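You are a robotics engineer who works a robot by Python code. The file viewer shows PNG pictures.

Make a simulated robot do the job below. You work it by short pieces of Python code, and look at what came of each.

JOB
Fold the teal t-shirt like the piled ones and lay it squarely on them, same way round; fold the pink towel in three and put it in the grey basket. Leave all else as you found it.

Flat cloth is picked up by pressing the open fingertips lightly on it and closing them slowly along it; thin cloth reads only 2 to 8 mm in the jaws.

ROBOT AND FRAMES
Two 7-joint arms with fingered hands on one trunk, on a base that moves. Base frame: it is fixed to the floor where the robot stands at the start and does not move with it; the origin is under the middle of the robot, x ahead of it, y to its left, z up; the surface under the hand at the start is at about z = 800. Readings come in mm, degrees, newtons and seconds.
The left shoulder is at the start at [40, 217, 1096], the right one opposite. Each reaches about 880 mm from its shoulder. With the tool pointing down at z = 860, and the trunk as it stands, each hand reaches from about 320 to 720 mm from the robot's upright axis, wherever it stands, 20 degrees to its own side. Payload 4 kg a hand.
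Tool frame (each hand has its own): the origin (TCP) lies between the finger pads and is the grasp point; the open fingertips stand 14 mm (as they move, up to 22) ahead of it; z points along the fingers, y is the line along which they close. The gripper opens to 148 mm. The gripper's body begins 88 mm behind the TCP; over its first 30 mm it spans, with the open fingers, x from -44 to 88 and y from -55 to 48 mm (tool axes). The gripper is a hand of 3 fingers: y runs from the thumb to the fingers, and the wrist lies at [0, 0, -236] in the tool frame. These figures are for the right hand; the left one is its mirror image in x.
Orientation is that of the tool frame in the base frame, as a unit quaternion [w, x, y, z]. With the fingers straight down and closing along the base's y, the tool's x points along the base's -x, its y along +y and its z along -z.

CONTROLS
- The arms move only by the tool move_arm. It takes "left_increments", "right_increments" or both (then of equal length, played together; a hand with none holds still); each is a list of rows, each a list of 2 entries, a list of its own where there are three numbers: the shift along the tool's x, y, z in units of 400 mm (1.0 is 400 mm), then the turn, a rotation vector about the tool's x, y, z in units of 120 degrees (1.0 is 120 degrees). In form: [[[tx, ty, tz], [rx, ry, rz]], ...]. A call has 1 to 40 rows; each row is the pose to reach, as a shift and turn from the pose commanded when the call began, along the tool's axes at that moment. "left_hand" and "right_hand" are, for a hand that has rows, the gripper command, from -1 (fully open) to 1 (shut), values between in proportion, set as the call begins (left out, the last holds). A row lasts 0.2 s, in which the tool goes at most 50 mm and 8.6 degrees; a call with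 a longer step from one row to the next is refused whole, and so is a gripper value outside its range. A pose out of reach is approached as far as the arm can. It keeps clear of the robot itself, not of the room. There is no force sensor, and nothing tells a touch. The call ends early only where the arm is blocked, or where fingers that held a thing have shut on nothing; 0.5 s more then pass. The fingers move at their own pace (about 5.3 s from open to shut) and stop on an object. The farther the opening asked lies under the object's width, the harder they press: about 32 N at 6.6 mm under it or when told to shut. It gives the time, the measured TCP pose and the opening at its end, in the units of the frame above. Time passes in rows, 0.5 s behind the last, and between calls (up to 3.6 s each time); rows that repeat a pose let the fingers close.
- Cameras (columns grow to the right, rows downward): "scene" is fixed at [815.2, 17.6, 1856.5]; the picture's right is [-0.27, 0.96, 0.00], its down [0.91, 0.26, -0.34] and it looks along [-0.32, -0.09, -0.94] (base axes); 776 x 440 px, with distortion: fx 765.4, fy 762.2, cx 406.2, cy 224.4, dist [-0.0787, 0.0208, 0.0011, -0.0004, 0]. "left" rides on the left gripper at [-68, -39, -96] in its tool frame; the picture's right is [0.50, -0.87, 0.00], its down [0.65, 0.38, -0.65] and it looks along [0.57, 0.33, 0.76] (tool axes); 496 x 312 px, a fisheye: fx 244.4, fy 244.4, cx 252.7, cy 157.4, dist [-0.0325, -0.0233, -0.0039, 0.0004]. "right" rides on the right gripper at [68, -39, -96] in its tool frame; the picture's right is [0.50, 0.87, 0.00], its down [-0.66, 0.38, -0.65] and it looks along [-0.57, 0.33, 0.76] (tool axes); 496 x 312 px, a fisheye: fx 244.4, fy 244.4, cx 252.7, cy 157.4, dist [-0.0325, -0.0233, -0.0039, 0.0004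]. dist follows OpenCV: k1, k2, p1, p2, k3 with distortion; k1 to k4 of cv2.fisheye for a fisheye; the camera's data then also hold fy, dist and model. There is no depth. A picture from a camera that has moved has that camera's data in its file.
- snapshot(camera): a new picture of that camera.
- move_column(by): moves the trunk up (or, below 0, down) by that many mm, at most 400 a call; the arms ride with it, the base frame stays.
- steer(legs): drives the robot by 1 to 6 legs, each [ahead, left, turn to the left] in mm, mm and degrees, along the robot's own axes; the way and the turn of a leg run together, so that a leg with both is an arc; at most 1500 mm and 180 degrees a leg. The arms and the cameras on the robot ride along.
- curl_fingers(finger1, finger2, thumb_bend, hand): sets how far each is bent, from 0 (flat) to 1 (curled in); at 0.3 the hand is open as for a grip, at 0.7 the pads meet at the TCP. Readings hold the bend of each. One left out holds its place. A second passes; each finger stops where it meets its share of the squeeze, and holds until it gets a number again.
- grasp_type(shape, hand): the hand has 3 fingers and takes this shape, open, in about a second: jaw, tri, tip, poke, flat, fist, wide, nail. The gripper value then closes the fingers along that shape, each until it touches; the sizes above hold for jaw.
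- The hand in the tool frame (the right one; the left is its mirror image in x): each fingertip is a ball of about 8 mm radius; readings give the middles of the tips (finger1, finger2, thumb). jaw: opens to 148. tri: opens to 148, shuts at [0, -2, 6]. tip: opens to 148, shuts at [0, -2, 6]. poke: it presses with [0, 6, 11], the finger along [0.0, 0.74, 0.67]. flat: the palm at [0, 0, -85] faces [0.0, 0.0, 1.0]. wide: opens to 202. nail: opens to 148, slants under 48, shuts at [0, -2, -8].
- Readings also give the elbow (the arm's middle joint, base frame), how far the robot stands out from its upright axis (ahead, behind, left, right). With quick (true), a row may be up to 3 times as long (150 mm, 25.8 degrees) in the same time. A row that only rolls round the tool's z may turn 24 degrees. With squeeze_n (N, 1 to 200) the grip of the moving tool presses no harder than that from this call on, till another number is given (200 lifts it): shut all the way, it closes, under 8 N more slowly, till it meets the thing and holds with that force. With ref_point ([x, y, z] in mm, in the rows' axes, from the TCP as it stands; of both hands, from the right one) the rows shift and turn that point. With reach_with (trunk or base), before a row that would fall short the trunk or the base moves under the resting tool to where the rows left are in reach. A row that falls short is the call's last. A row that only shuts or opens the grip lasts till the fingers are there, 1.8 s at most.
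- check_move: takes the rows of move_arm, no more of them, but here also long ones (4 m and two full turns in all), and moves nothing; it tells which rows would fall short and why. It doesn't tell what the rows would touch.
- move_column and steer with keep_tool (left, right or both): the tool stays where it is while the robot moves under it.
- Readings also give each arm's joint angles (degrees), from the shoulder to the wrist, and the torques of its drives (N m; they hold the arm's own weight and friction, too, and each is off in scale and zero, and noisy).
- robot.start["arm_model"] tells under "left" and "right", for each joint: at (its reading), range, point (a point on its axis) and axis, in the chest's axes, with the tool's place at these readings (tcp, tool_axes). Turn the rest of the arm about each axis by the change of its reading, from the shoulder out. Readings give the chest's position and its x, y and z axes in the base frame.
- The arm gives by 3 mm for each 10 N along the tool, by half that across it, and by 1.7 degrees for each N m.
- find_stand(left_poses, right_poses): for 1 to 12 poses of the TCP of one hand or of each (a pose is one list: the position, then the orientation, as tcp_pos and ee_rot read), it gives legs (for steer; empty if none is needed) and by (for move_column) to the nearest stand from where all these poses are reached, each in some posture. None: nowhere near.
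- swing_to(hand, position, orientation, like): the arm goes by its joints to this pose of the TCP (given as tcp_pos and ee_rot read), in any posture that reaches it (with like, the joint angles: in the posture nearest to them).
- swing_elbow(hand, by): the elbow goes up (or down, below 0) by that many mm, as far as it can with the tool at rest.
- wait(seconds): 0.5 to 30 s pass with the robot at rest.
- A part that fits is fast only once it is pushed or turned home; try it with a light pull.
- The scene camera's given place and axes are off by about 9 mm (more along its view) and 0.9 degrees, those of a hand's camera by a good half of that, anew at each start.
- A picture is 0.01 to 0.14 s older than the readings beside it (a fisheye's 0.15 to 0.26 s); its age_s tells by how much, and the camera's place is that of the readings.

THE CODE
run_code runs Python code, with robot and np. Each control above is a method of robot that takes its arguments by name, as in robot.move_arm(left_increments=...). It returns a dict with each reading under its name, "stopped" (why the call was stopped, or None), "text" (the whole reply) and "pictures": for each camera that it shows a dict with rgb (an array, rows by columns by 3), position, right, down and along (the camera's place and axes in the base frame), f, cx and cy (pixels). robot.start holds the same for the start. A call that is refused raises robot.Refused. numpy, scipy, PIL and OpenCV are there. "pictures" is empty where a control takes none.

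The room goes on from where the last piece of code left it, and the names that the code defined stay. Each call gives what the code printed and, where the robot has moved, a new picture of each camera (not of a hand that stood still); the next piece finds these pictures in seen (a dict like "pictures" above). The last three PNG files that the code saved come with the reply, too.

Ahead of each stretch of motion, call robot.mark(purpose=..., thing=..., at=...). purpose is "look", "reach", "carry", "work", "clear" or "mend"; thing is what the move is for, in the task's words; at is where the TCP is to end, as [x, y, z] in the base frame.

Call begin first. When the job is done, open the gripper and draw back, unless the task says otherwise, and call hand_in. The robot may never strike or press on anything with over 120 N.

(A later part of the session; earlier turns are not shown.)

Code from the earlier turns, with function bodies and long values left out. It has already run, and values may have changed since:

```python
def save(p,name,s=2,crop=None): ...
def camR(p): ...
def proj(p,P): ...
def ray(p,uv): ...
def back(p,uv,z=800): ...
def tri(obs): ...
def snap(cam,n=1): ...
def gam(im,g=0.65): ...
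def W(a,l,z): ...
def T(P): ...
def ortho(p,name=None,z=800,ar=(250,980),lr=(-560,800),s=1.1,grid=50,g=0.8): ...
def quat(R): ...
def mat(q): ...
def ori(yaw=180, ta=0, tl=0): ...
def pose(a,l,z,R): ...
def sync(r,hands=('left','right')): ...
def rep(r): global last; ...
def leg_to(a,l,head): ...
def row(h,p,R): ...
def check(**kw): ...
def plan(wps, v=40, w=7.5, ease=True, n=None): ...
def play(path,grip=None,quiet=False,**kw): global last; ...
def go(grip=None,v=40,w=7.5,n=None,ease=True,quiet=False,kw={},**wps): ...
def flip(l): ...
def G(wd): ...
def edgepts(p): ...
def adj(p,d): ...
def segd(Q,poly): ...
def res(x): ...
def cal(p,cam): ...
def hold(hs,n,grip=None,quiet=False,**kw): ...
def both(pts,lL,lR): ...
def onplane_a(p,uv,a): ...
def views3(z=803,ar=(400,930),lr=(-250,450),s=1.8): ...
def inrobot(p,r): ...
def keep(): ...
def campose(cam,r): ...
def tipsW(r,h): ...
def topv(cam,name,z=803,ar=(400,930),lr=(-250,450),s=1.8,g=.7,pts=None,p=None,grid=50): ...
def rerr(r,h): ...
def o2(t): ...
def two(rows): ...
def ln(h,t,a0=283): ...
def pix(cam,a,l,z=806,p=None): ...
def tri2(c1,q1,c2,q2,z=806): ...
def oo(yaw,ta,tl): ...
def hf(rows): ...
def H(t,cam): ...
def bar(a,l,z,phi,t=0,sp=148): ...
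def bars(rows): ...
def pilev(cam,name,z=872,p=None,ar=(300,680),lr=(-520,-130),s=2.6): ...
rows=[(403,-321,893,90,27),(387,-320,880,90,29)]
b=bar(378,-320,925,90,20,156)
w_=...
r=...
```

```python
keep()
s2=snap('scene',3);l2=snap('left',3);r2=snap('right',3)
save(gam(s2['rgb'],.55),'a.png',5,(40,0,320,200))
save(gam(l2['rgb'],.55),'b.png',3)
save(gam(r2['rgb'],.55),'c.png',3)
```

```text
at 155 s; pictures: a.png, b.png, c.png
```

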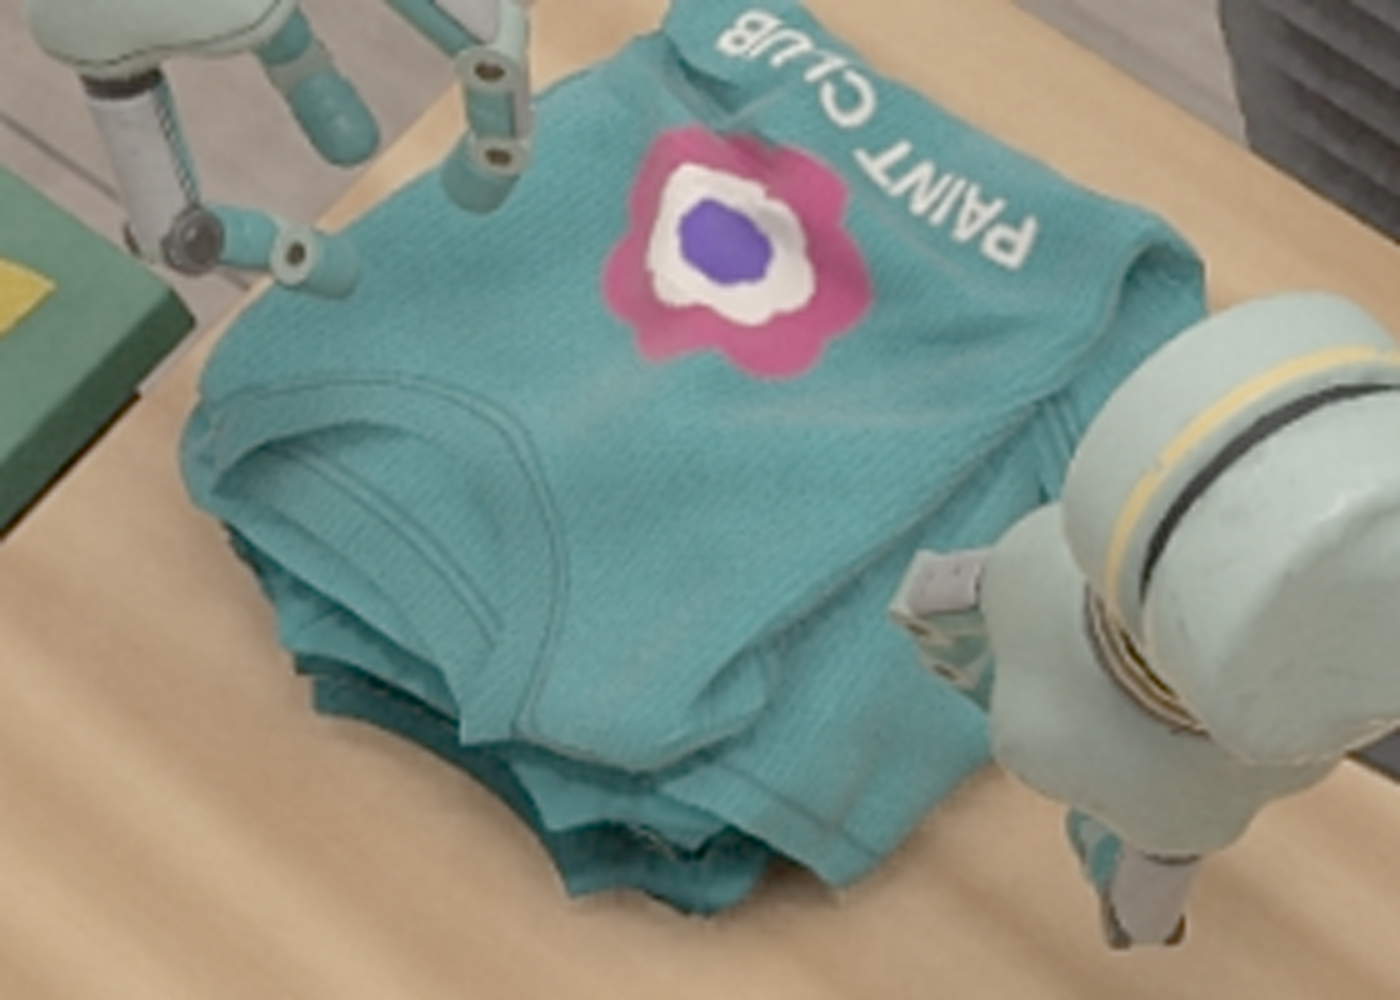

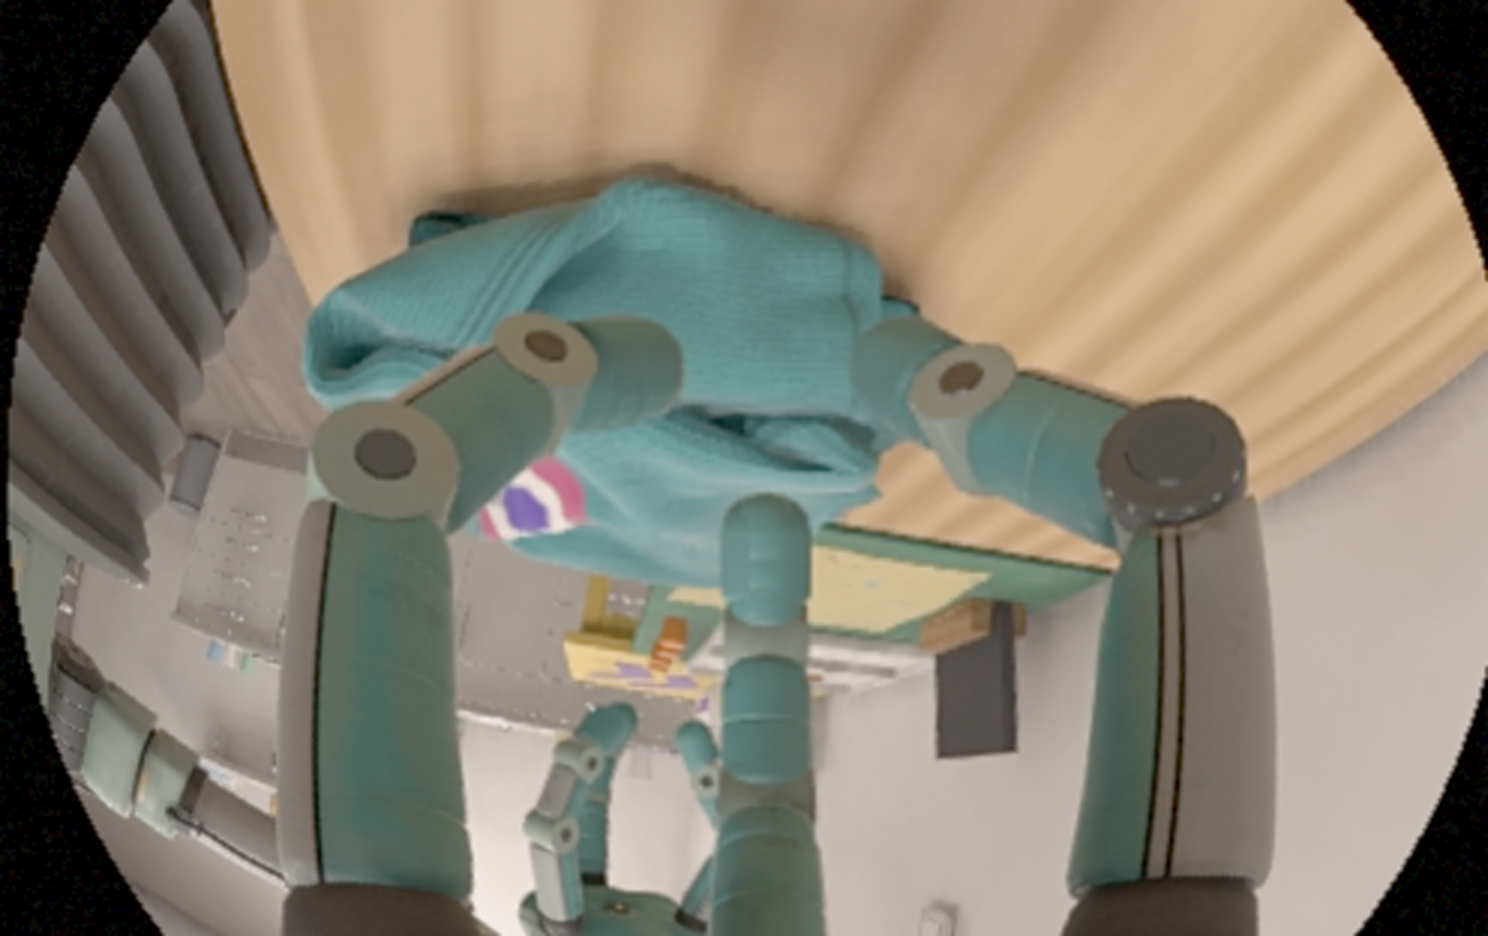

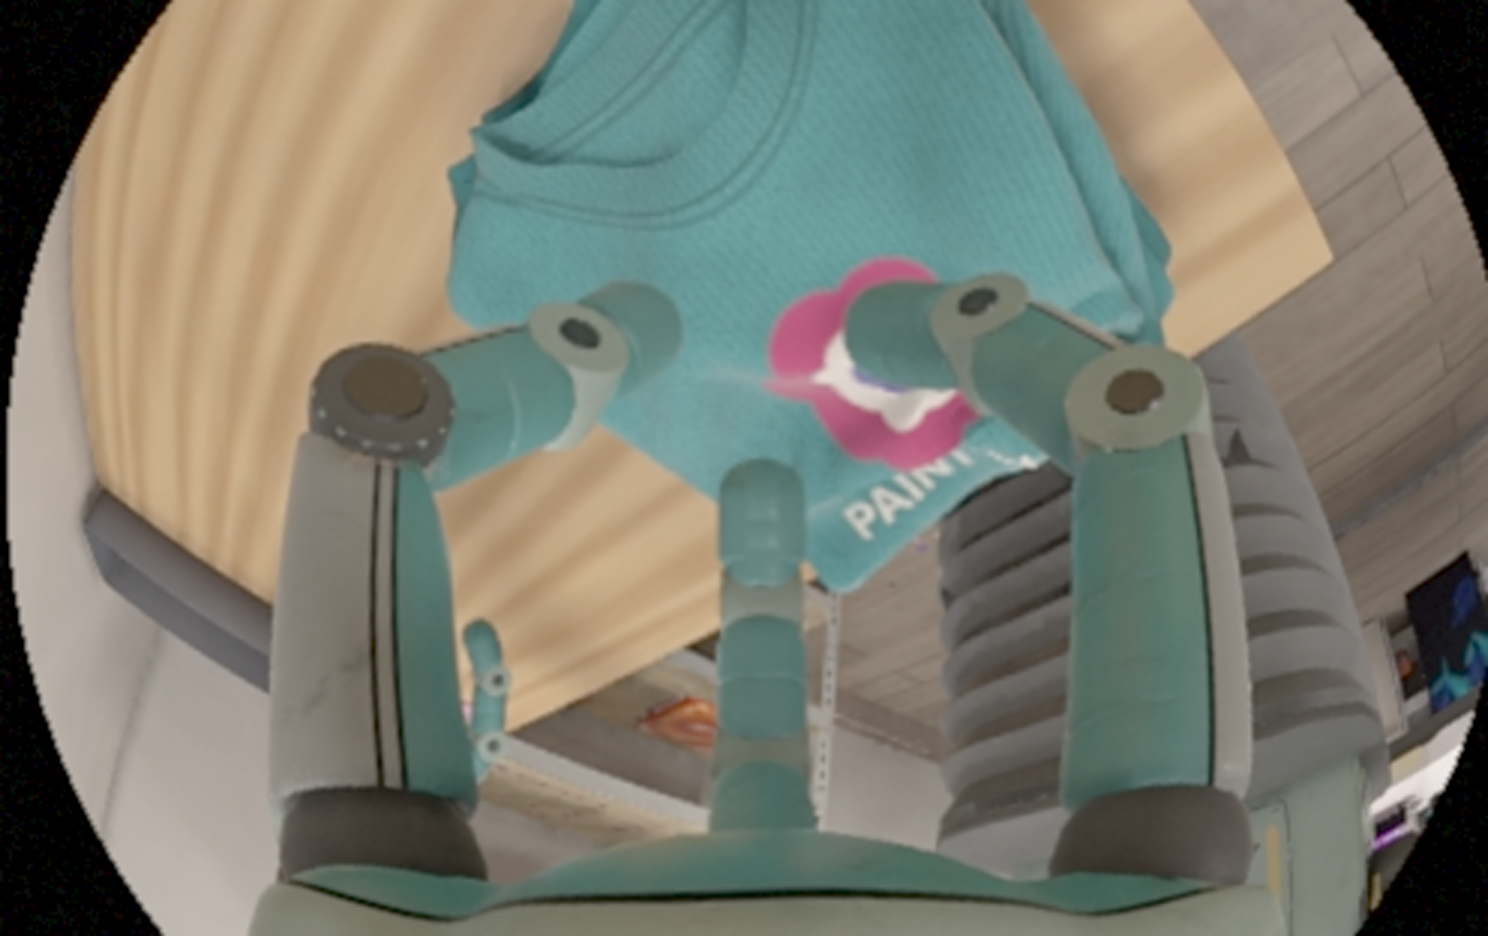

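```python
s_=cal(s2,'scene');r_=cal(r2,'right');l_=cal(l2,'left')
def sp(x,y): return (40+(x+.5)/5-.5,(y+.5)/5-.5)
def hp(x,y): return ((x+.5)/3-.5,(y+.5)/3-.5)
def tt(name,*o):
    X,e=tri(list(o));print(name,T(X).round(0),[x.tolist() for x in e])
tt('neck L',(s_,sp(463,742)),(r_,hp(472,130)))
tt('collar low',(s_,sp(515,420)),(r_,hp(790,110)))
tt('P',(s_,sp(1022,248)),(r_,hp(855,522)))
tt('flower',(s_,sp(725,240)),(l_,hp(527,508)))
tt('flower',(s_,sp(725,240)),(r_,hp(890,368)))
tt('hem corner',(s_,sp(838,893)),(l_,hp(880,265)))
tt('shoulderL',(s_,sp(655,772)),(l_,hp(872,455)),(r_,hp(452,310)))
tt('foldL',(s_,sp(1165,225)),(l_,hp(310,385)))
pilev('scene','a.png',z=885,p=s2);pilev('right','b.png',z=885,p=r2);pilev('left','c.png',z=850,p=l2)
```

```text
neck L [ 608. -300.  861.] [[-1.9, 1.2], [2.0, 2.1]]
collar low [ 524. -366.  849.] [[-3.1, 3.6], [5.1, 5.1]]
P [ 397. -262.  881.] [[-0.3, 1.2], [1.2, 0.9]]
flower [ 451. -331.  886.] [[-2.4, 3.1], [-4.0, 0.2]]
flower [ 449. -332.  883.] [[-0.9, 2.6], [3.0, 2.5]]
hem corner [ 572. -198.  822.] [[0.2, 1.1], [-1.4, 0.9]]
shoulderL [ 584. -238.  875.] [[0.2, 1.1], [-2.4, 0.5], [-1.0, -0.5]]
foldL [ 376. -230.  892.] [[-3.9, 1.9], [-5.0, -1.5]]
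at 155 s; pictures: a.png, b.png, c.png
```

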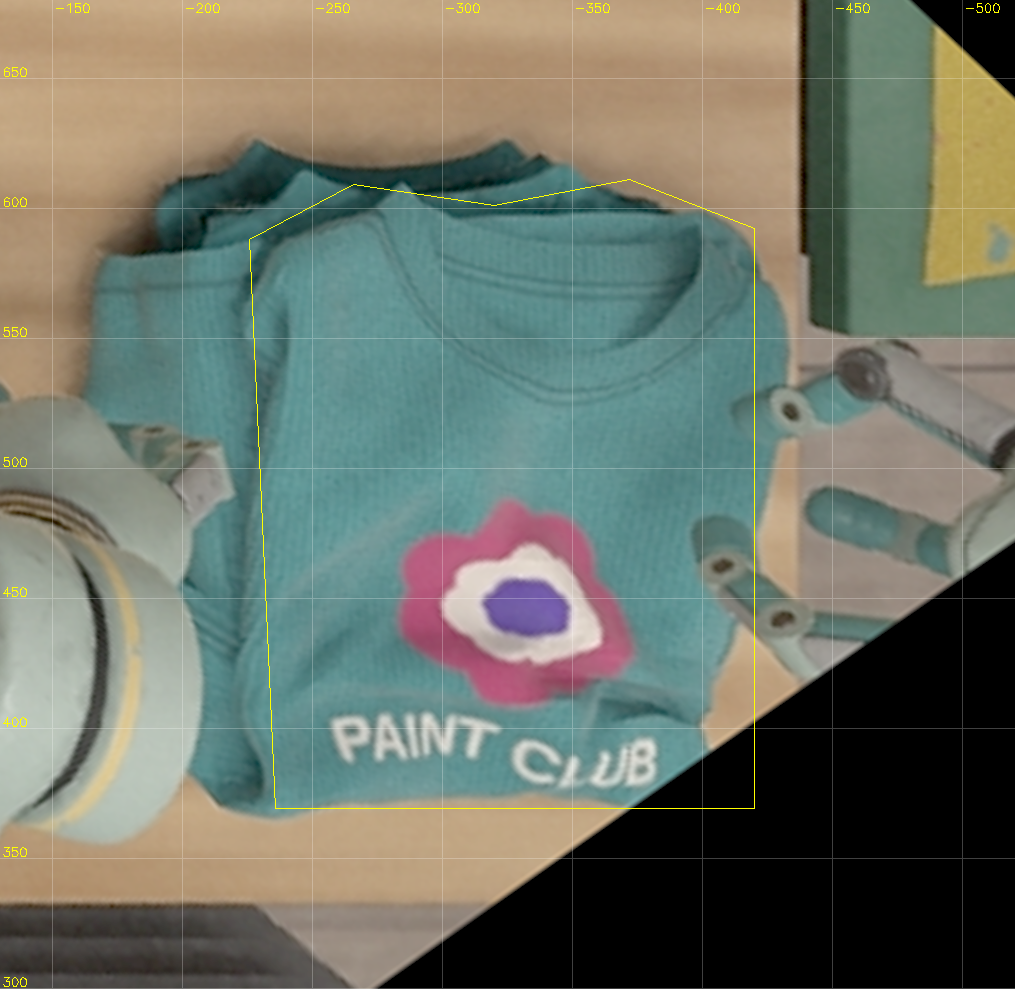

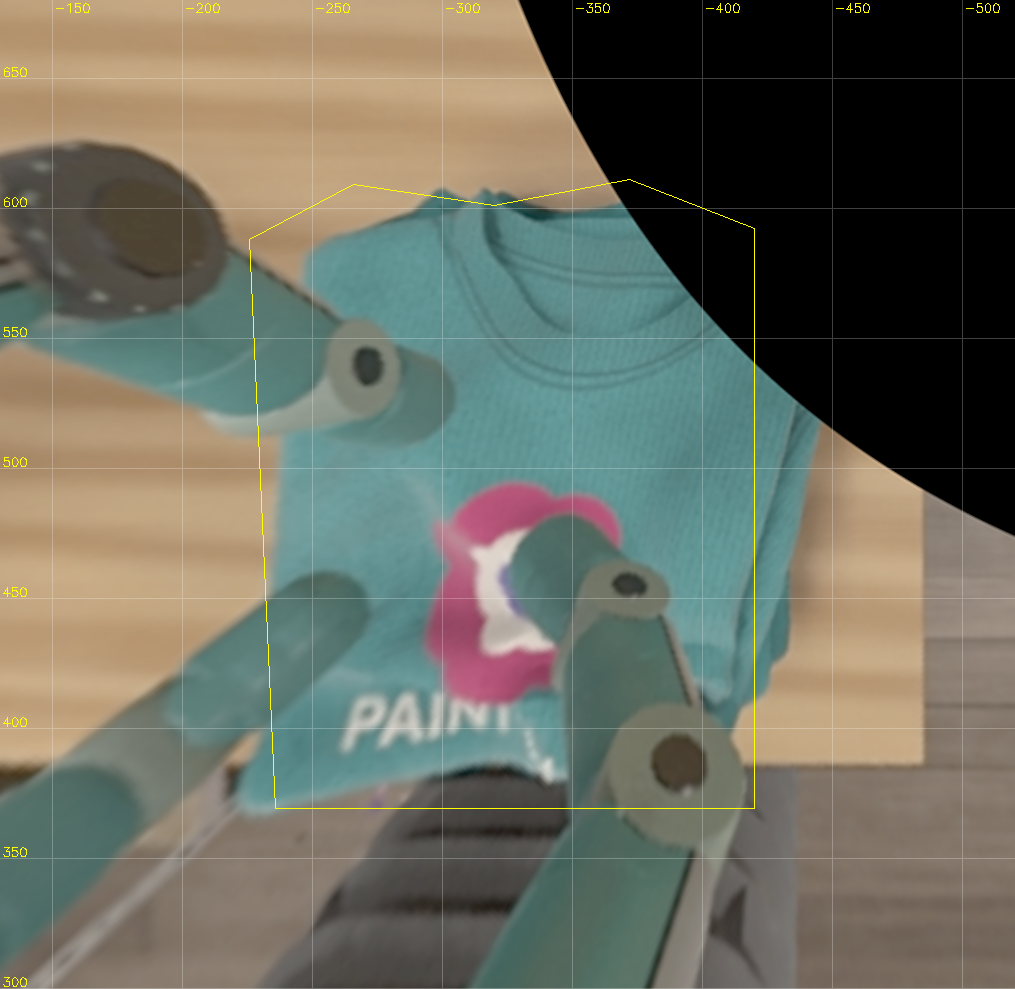

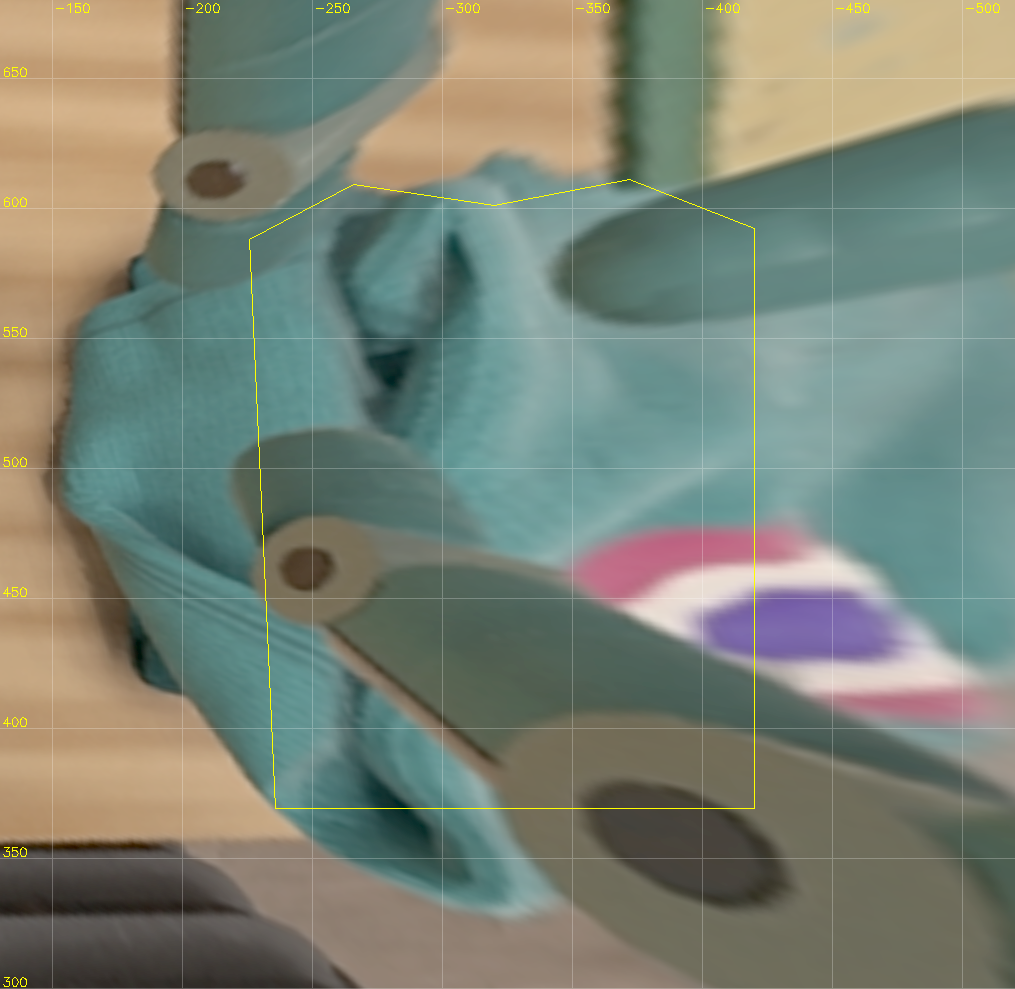

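```python
robot.mark(purpose='mend',thing='teal t-shirt',at=W(570,-250,878).tolist())
RR=ori(165)
w_=dict(right=[(555,-290,960,ori(175,0,3)),(570,-250,915,RR)],left=[(525,-105,940,ori(245,0,-20)),(530,-95,925,ori(262,0,-15))])
r=check(**w_)
if r['text'].startswith('every'): r=go(**w_,v=25,grip={'right':G(38),'left':G(44)})
```

```text
every row is in reach
left fingertips at the last pose, as now bent (base frame): [[445.0, -266.0, 921.0], [483.0, -286.0, 923.0], [480.0, -244.0, 913.0]]
right fingertips at the last pose, as now bent (base frame): [[434.0, -435.0, 909.0], [457.0, -398.0, 909.0], [476.0, -438.0, 909.0]]
t 157.7 stopped None base [-104.2, -257.5, -19.2] chest z 1095.2
  left [529.9 -93.9 924.6] err [-0.1  1.1 -0.4] 0.3 w 42.6 bend [0.58, 0.58, 0.58] tips [[502.0, -106.0, 921.0], [553.0, -113.0, 924.0], [534.0, -67.0, 911.0]]
     j [91.5, 40.3, -81.3, 89.8, -113.2, 106.6, 98.0] tq [19.2, -0.98, 6.83, -0.87, 0.09, -0.16, 0.09] elb [ 323.  154. 1109.]
  right [ 570.5 -249.   914.4] err [ 0.5  1.  -0.6] 0.4 w 37.1 bend [0.6, 0.6, 0.6] tips [[552.0, -268.0, 909.0], [563.0, -223.0, 909.0], [598.0, -256.0, 908.0]]
     j [98.7, 0.7, -95.5, 58.1, -115.4, 109.7, 36.4] tq [30.98, 2.3, 6.06, -2.5, -0.04, 0.0, -0.13] elb [ 389. -467. 1148.]
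at 158 s; pictures: scene, right, left
```

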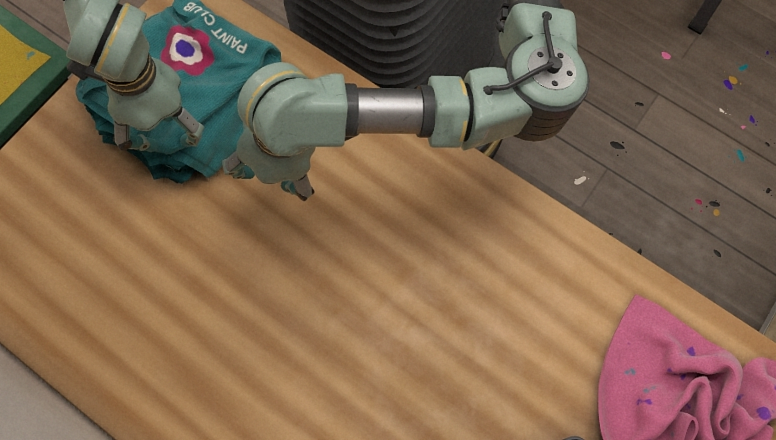

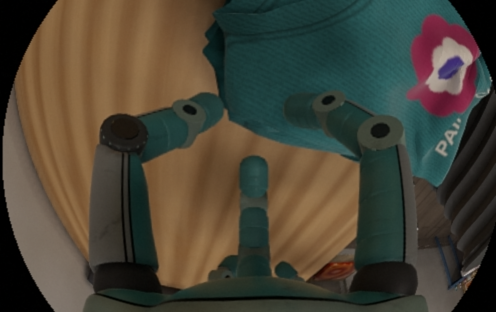

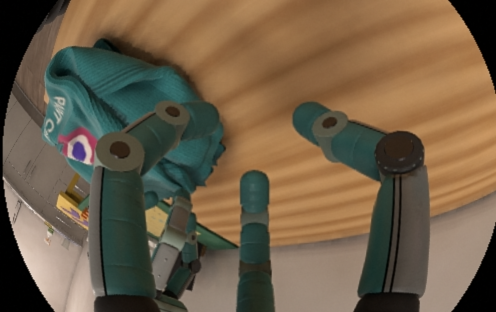

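```python
keep()
r3=snap('right',3);l3=snap('left',3)
topv('right','a.png',ar=(470,660),lr=(-380,-150),s=4,g=.55,z=872,p=r3,grid=20)
save(gam(r3['rgb'],.55),'b.png',3)
save(gam(l3['rgb'],.55),'c.png',3)
```

```text
at 158 s; pictures: a.png, b.png, c.png
```

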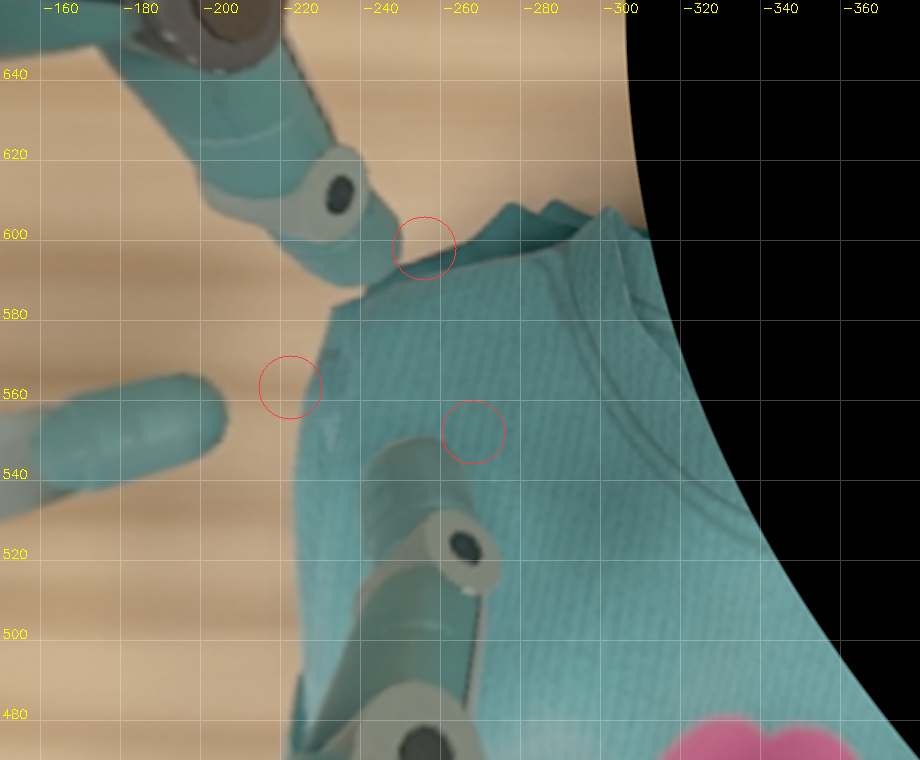

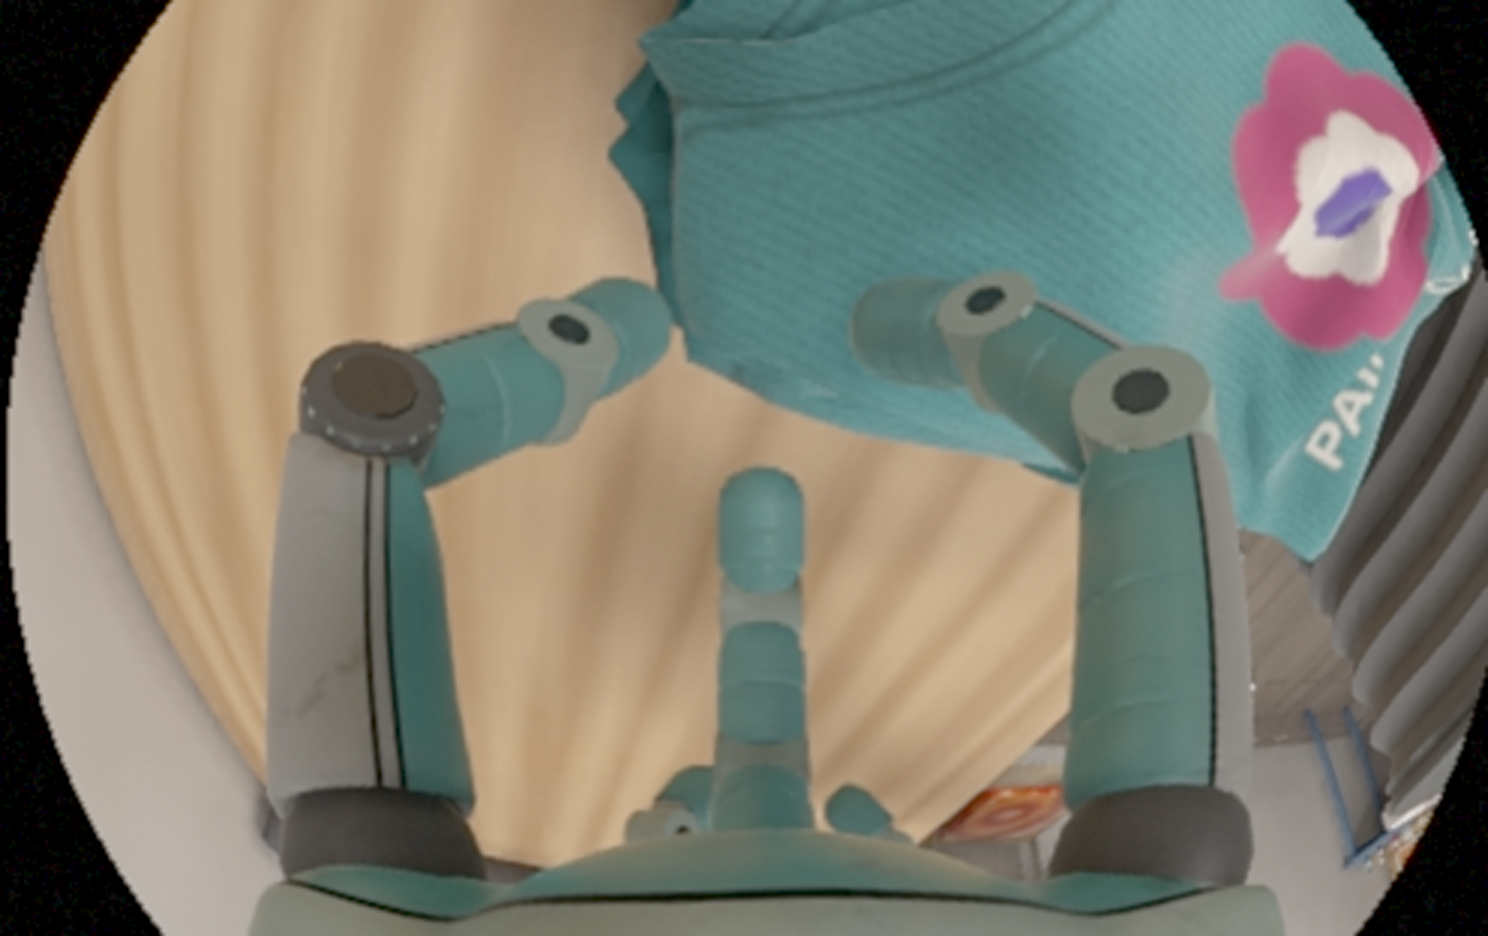

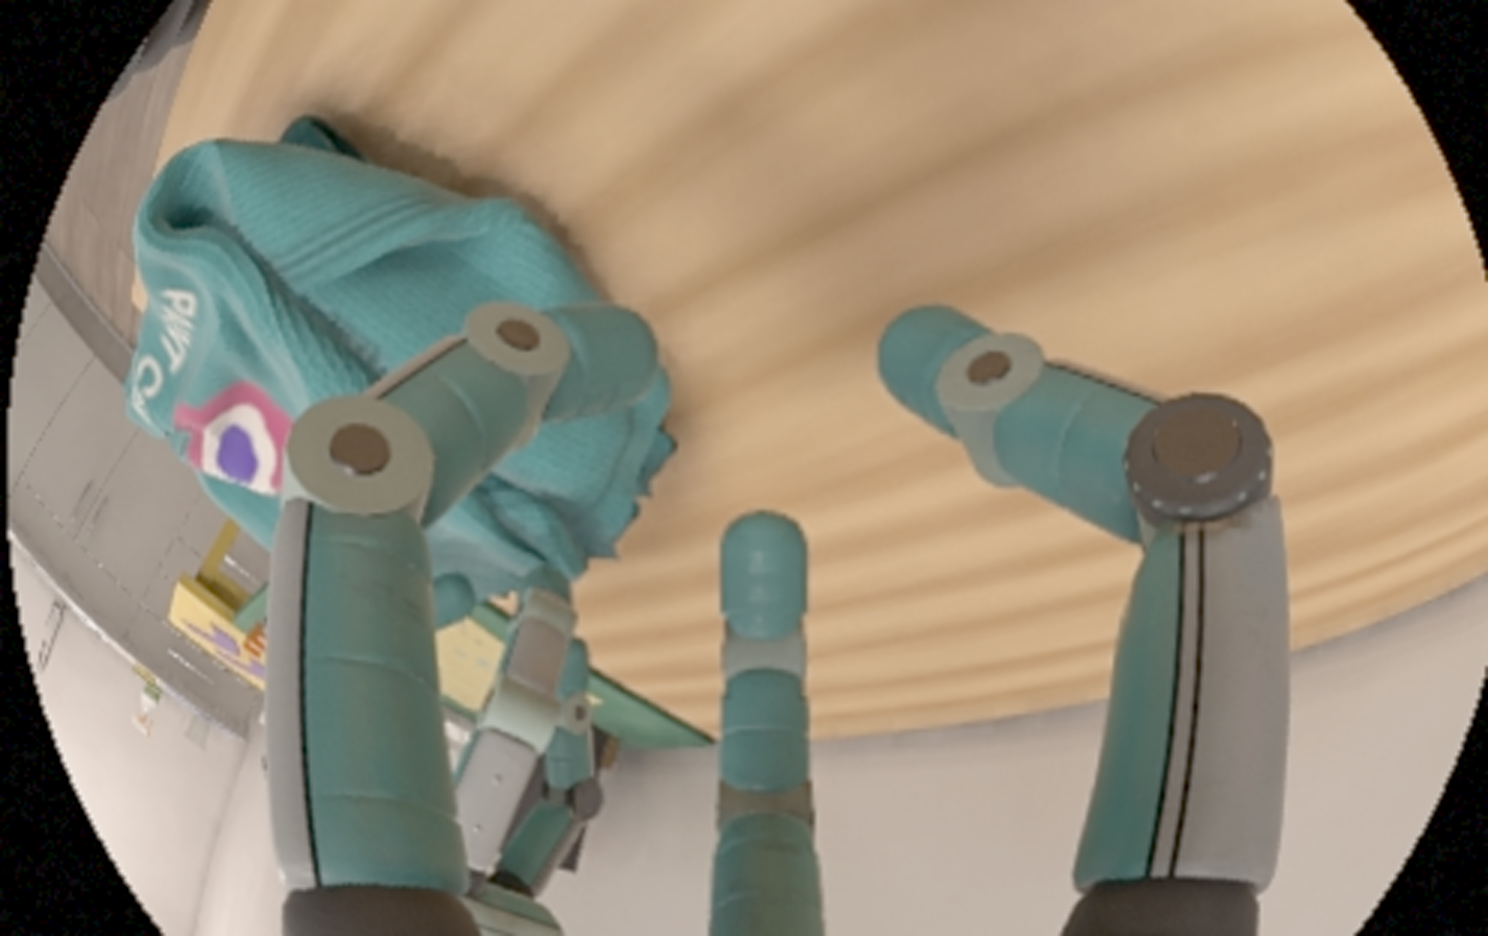

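```python
r=go(right=[(570,-247,895,RR),(570,-247,878,RR)],v=[14,8],ease=False)
r=go(right=[(560,-257,878,RR)],grip=1,n=6,ease=False,quiet=True)
r=hold(['right'],1,grip=1)
r=go(right=[(556,-266,910,ori(165,0,4)),(548,-290,945,ori(165,0,10))],v=14)
```

```text
t 158.9 stopped None base [-104.2, -257.5, -19.2] chest z 1095.2
  left [529.4 -94.  925.1] err [-0.6  1.   0.1] 0.3 w 42.6 bend [0.58, 0.58, 0.58] tips [[502.0, -106.0, 922.0], [553.0, -113.0, 925.0], [533.0, -67.0, 912.0]]
     j [91.5, 40.3, -81.3, 89.7, -113.2, 106.6, 97.9] tq [18.92, -1.95, 6.35, -0.88, 0.06, -0.14, 0.13] elb [ 323.  154. 1109.]
  right [ 569.7 -246.8  879.8] err [-0.3  0.2  1.8] 0.5 w 37.4 bend [0.61, 0.6, 0.6] tips [[552.0, -265.0, 875.0], [562.0, -220.0, 874.0], [597.0, -254.0, 873.0]]
     j [95.2, 0.5, -95.9, 58.5, -116.5, 106.6, 38.5] tq [26.4, 0.33, 4.4, -2.49, 0.03, -0.11, -0.24] elb [ 392. -466. 1126.]
t 161.6 stopped None base [-104.2, -257.5, -19.2] chest z 1095.2
  left [529.7 -94.1 924.9] err [-0.3  0.9 -0.1] 0.3 w 42.6 bend [0.58, 0.58, 0.58] tips [[502.0, -106.0, 922.0], [553.0, -113.0, 925.0], [534.0, -67.0, 911.0]]
     j [91.5, 40.3, -81.3, 89.7, -113.2, 106.6, 97.9] tq [19.52, -0.62, 6.58, -0.9, 0.13, -0.13, 0.16] elb [ 323.  154. 1109.]
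  right [ 560.5 -256.9  879.4] err [0.5 0.1 1.4] 0.4 w 4.5 bend [0.69, 0.68, 0.7] tips [[553.0, -265.0, 875.0], [558.0, -246.0, 874.0], [567.0, -259.0, 873.0]]
     j [95.2, 3.4, -95.5, 64.1, -117.0, 106.2, 41.5] tq [27.09, 1.15, 5.38, -2.03, 0.0, -0.07, -0.22] elb [ 392. -485. 1127.]
t 163.7 stopped None base [-104.2, -257.5, -19.2] chest z 1095.2
  left [530.3 -93.7 924.3] err [ 0.3  1.3 -0.7] 0.3 w 42.6 bend [0.58, 0.58, 0.58] tips [[502.0, -106.0, 921.0], [554.0, -112.0, 924.0], [534.0, -67.0, 911.0]]
     j [91.5, 40.4, -81.3, 89.7, -113.2, 106.6, 97.9] tq [19.48, -1.42, 6.35, -0.68, 0.11, -0.19, 0.14] elb [ 323.  154. 1108.]
  right [ 548.2 -289.6  944.8] err [ 0.2  0.4 -0.2] 0.4 w 4.5 bend [0.69, 0.68, 0.7] tips [[541.0, -297.0, 939.0], [546.0, -278.0, 941.0], [555.0, -291.0, 940.0]]
     j [98.3, 15.1, -88.1, 75.8, -112.1, 105.7, 42.9] tq [30.14, 0.31, 7.02, -2.33, 0.09, 0.02, -0.23] elb [ 384. -558. 1149.]
at 164 s; pictures: scene, right
```

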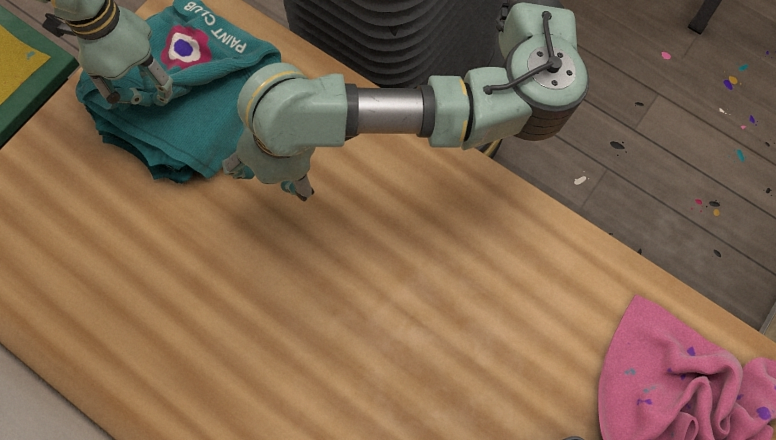

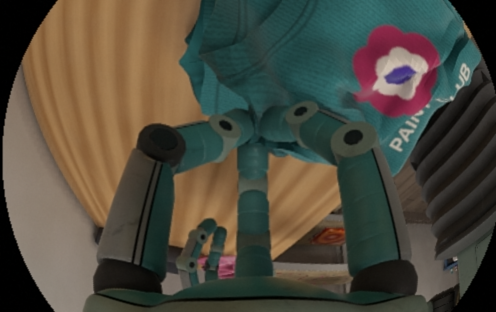

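```python
keep()
s2=snap('scene',3);l2=snap('left',3)
save(gam(s2['rgb'],.55),'a.png',5,(40,0,320,200))
save(gam(l2['rgb'],.55),'b.png',5,(20,20,280,260))
```

```text
at 165 s; pictures: a.png, b.png
```

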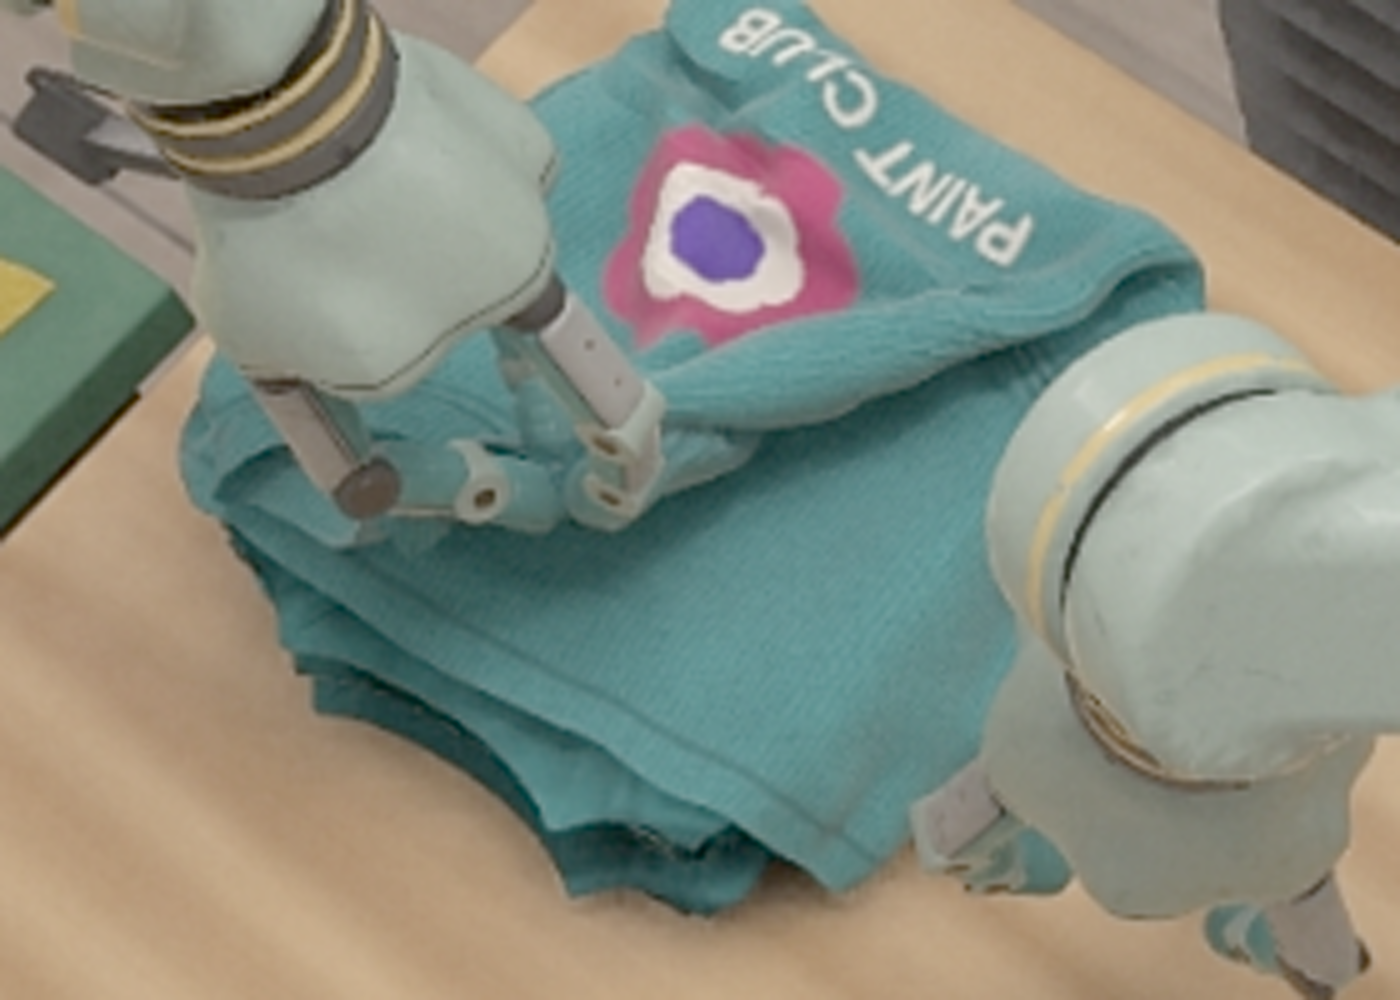

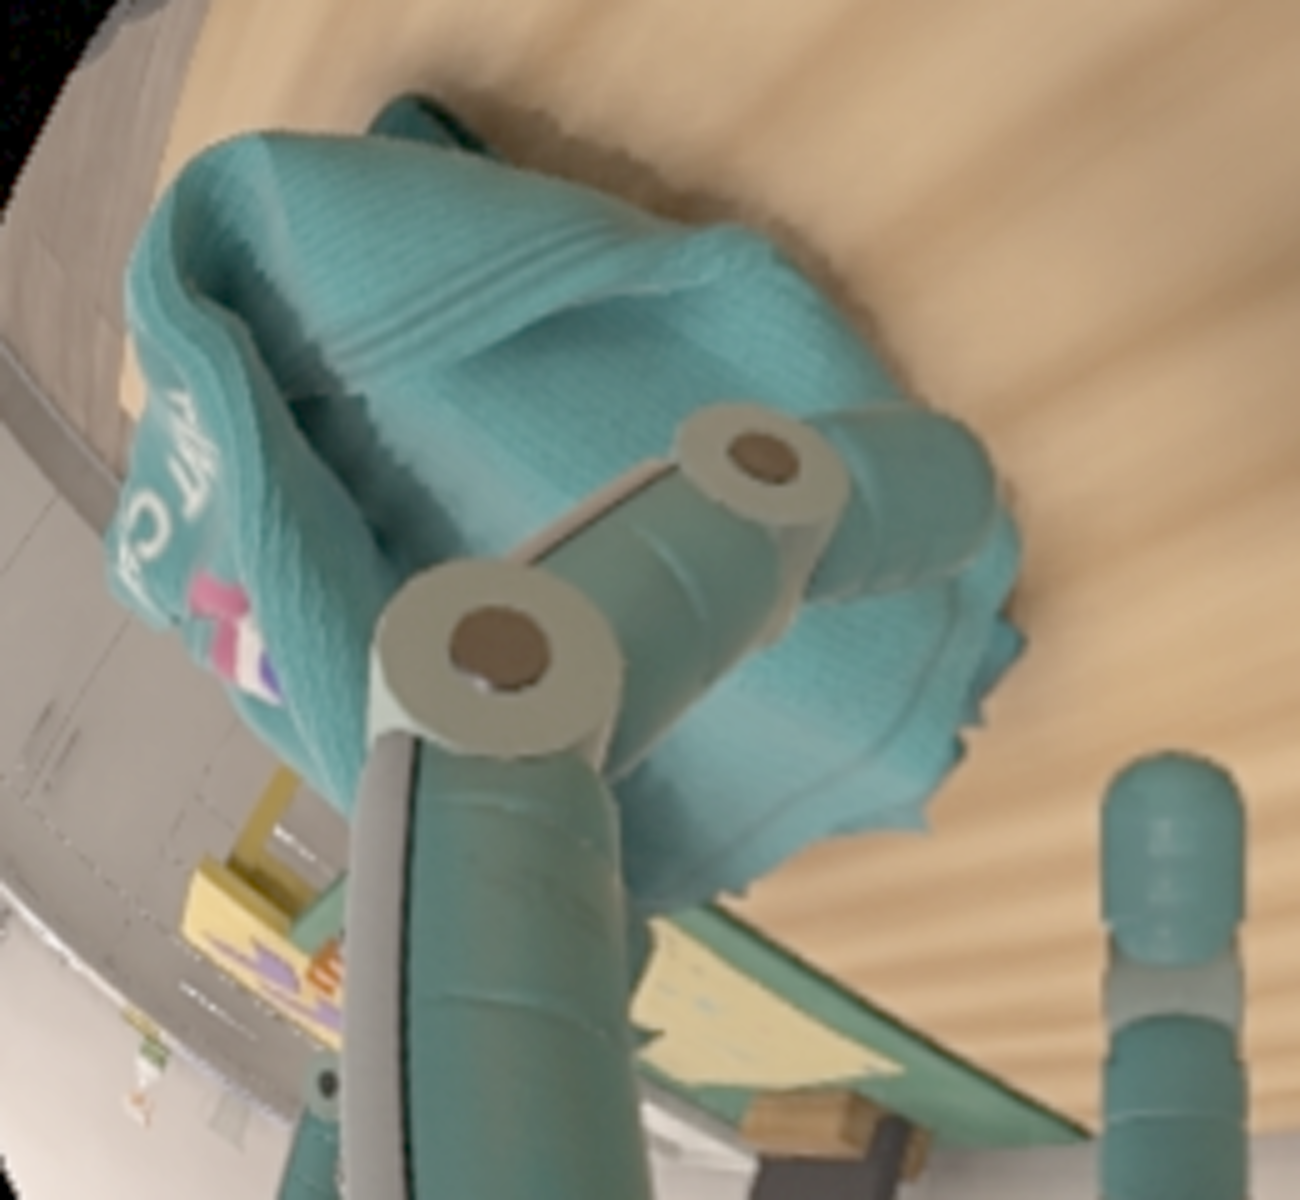

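```python
lA=cal(H(155.3,'left'),'left');lB=cal(l3,'left');sA=cal(H(148.3,'scene'),'scene')
tt('bulge',(lA,hp(640,182)),(lB,hp(505,200)),(sA,proj(sA,W(495,-160,878))))
tt('corner',(lA,hp(880,265)),(lB,hp(668,395)),(sA,proj(sA,W(580,-169,878))))
def oL(yaw,t): return ori(yaw,0,-t)
for y0,y1 in ((300,330),(170,90)):
    check(left=[(530,-100,900,oL(y0,40)),(530,-130,830,oL(y1,66)),(530,-205,828,oL(y1,68)),(530,-205,890,oL(y1,66)),(530,-265,900,oL(y1,55))])
```

```text
bulge [ 481. -188.  815.] [[-4.8, -1.4], [0.5, 2.7], [-0.9, 1.7]]
corner [ 571. -195.  822.] [[-1.9, -1.1], [0.3, 1.8], [-0.1, 0.6]]
every row is in reach
left fingertips at the last pose, as now bent (base frame): [[406.0, -445.0, 921.0], [439.0, -430.0, 884.0], [390.0, -413.0, 884.0]]
every row is in reach
left fingertips at the last pose, as now bent (base frame): [[439.0, -430.0, 884.0], [390.0, -413.0, 884.0], [406.0, -445.0, 921.0]]
at 165 s; pictures: scene
```

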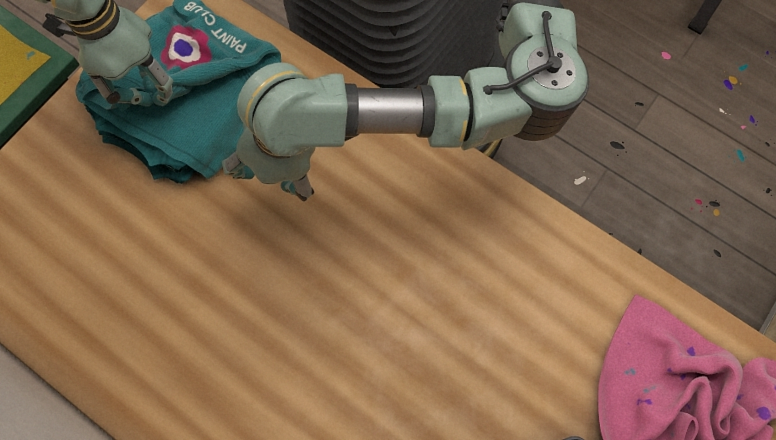

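```python
w_=dict(left=[(527,-105,895,oL(300,42)),(524,-140,850,oL(330,70)),(524,-165,836,oL(330,73))],right=[(520,-310,965,ori(170,0,17)),(485,-335,968,ori(175,0,24)),(475,-342,966,ori(175,0,25))])
r=check(**w_)
if r['text'].startswith('every'): r=go(**w_,v=[25,22,14],grip={'left':G(78)})
```

```text
every row is in reach
left fingertips at the last pose, as now bent (base frame): [[436.0, -342.0, 863.0], [465.0, -338.0, 820.0], [415.0, -321.0, 820.0]]
right fingertips at the last pose, as now bent (base frame): [[328.0, -484.0, 958.0], [336.0, -467.0, 965.0], [343.0, -480.0, 961.0]]
t 169.3 stopped None base [-104.2, -257.5, -19.2] chest z 1094.2
  left [ 524.1 -164.3  835.3] err [ 0.1  0.7 -0.7] 0.2 w 77.1 bend [0.49, 0.49, 0.49] tips [[524.0, -184.0, 877.0], [565.0, -162.0, 810.0], [484.0, -164.0, 811.0]]
     j [48.5, 40.3, -50.6, 78.0, -73.5, 77.5, 138.2] tq [17.87, 2.65, 5.68, 2.15, 1.0, -0.01, 0.18] elb [258. 159. 915.]
  right [ 475.2 -341.8  965.7] err [ 0.2  0.2 -0.3] 0.2 w 4.5 bend [0.69, 0.68, 0.7] tips [[468.0, -348.0, 958.0], [471.0, -330.0, 965.0], [482.0, -340.0, 961.0]]
     j [90.9, 35.2, -74.8, 102.8, -106.9, 98.2, 43.9] tq [26.17, -0.2, 7.52, -1.8, 0.17, -0.12, -0.21] elb [ 343. -679. 1108.]
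at 170 s; pictures: scene, right, left
```

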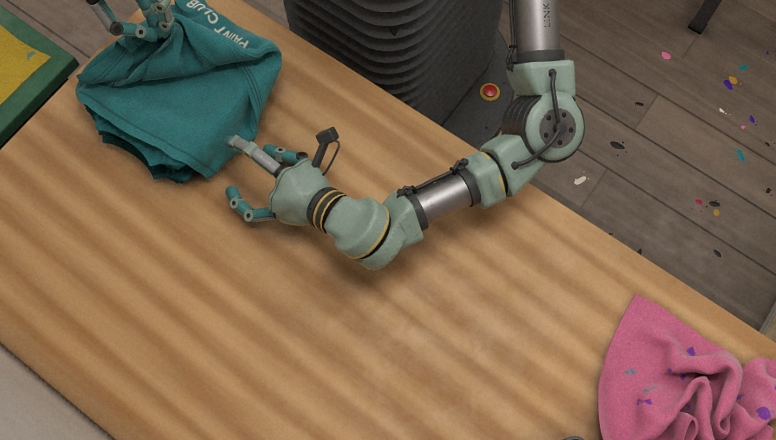

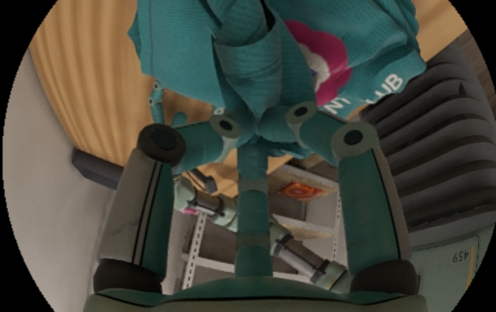

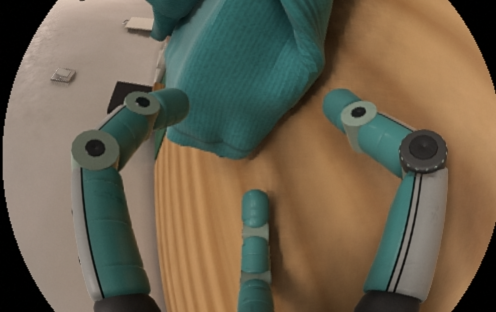

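```python
keep()
l4=snap('left',3);s4=snap('scene',3)
save(gam(l4['rgb'],.55),'a.png',5,(130,0,390,230))
save(gam(s4['rgb'],.55),'b.png',5,(40,0,340,240))
lC=cal(l4,'left')
tt('corner',(lC,(243,158)),(sA,proj(sA,W(580,-169,878))),(lA,hp(880,265)))
tt('bulge',(lC,(324,62)),(sA,proj(sA,W(495,-160,878))),(lB,hp(505,200)))
```

```text
corner [ 570. -203.  810.] [[-6.0, 2.6], [-2.3, 0.6], [-4.8, -4.7]]
bulge [ 477. -192.  808.] [[-1.5, 1.4], [-0.3, 0.3], [-1.2, -1.2]]
at 173 s; pictures: a.png, b.png
```

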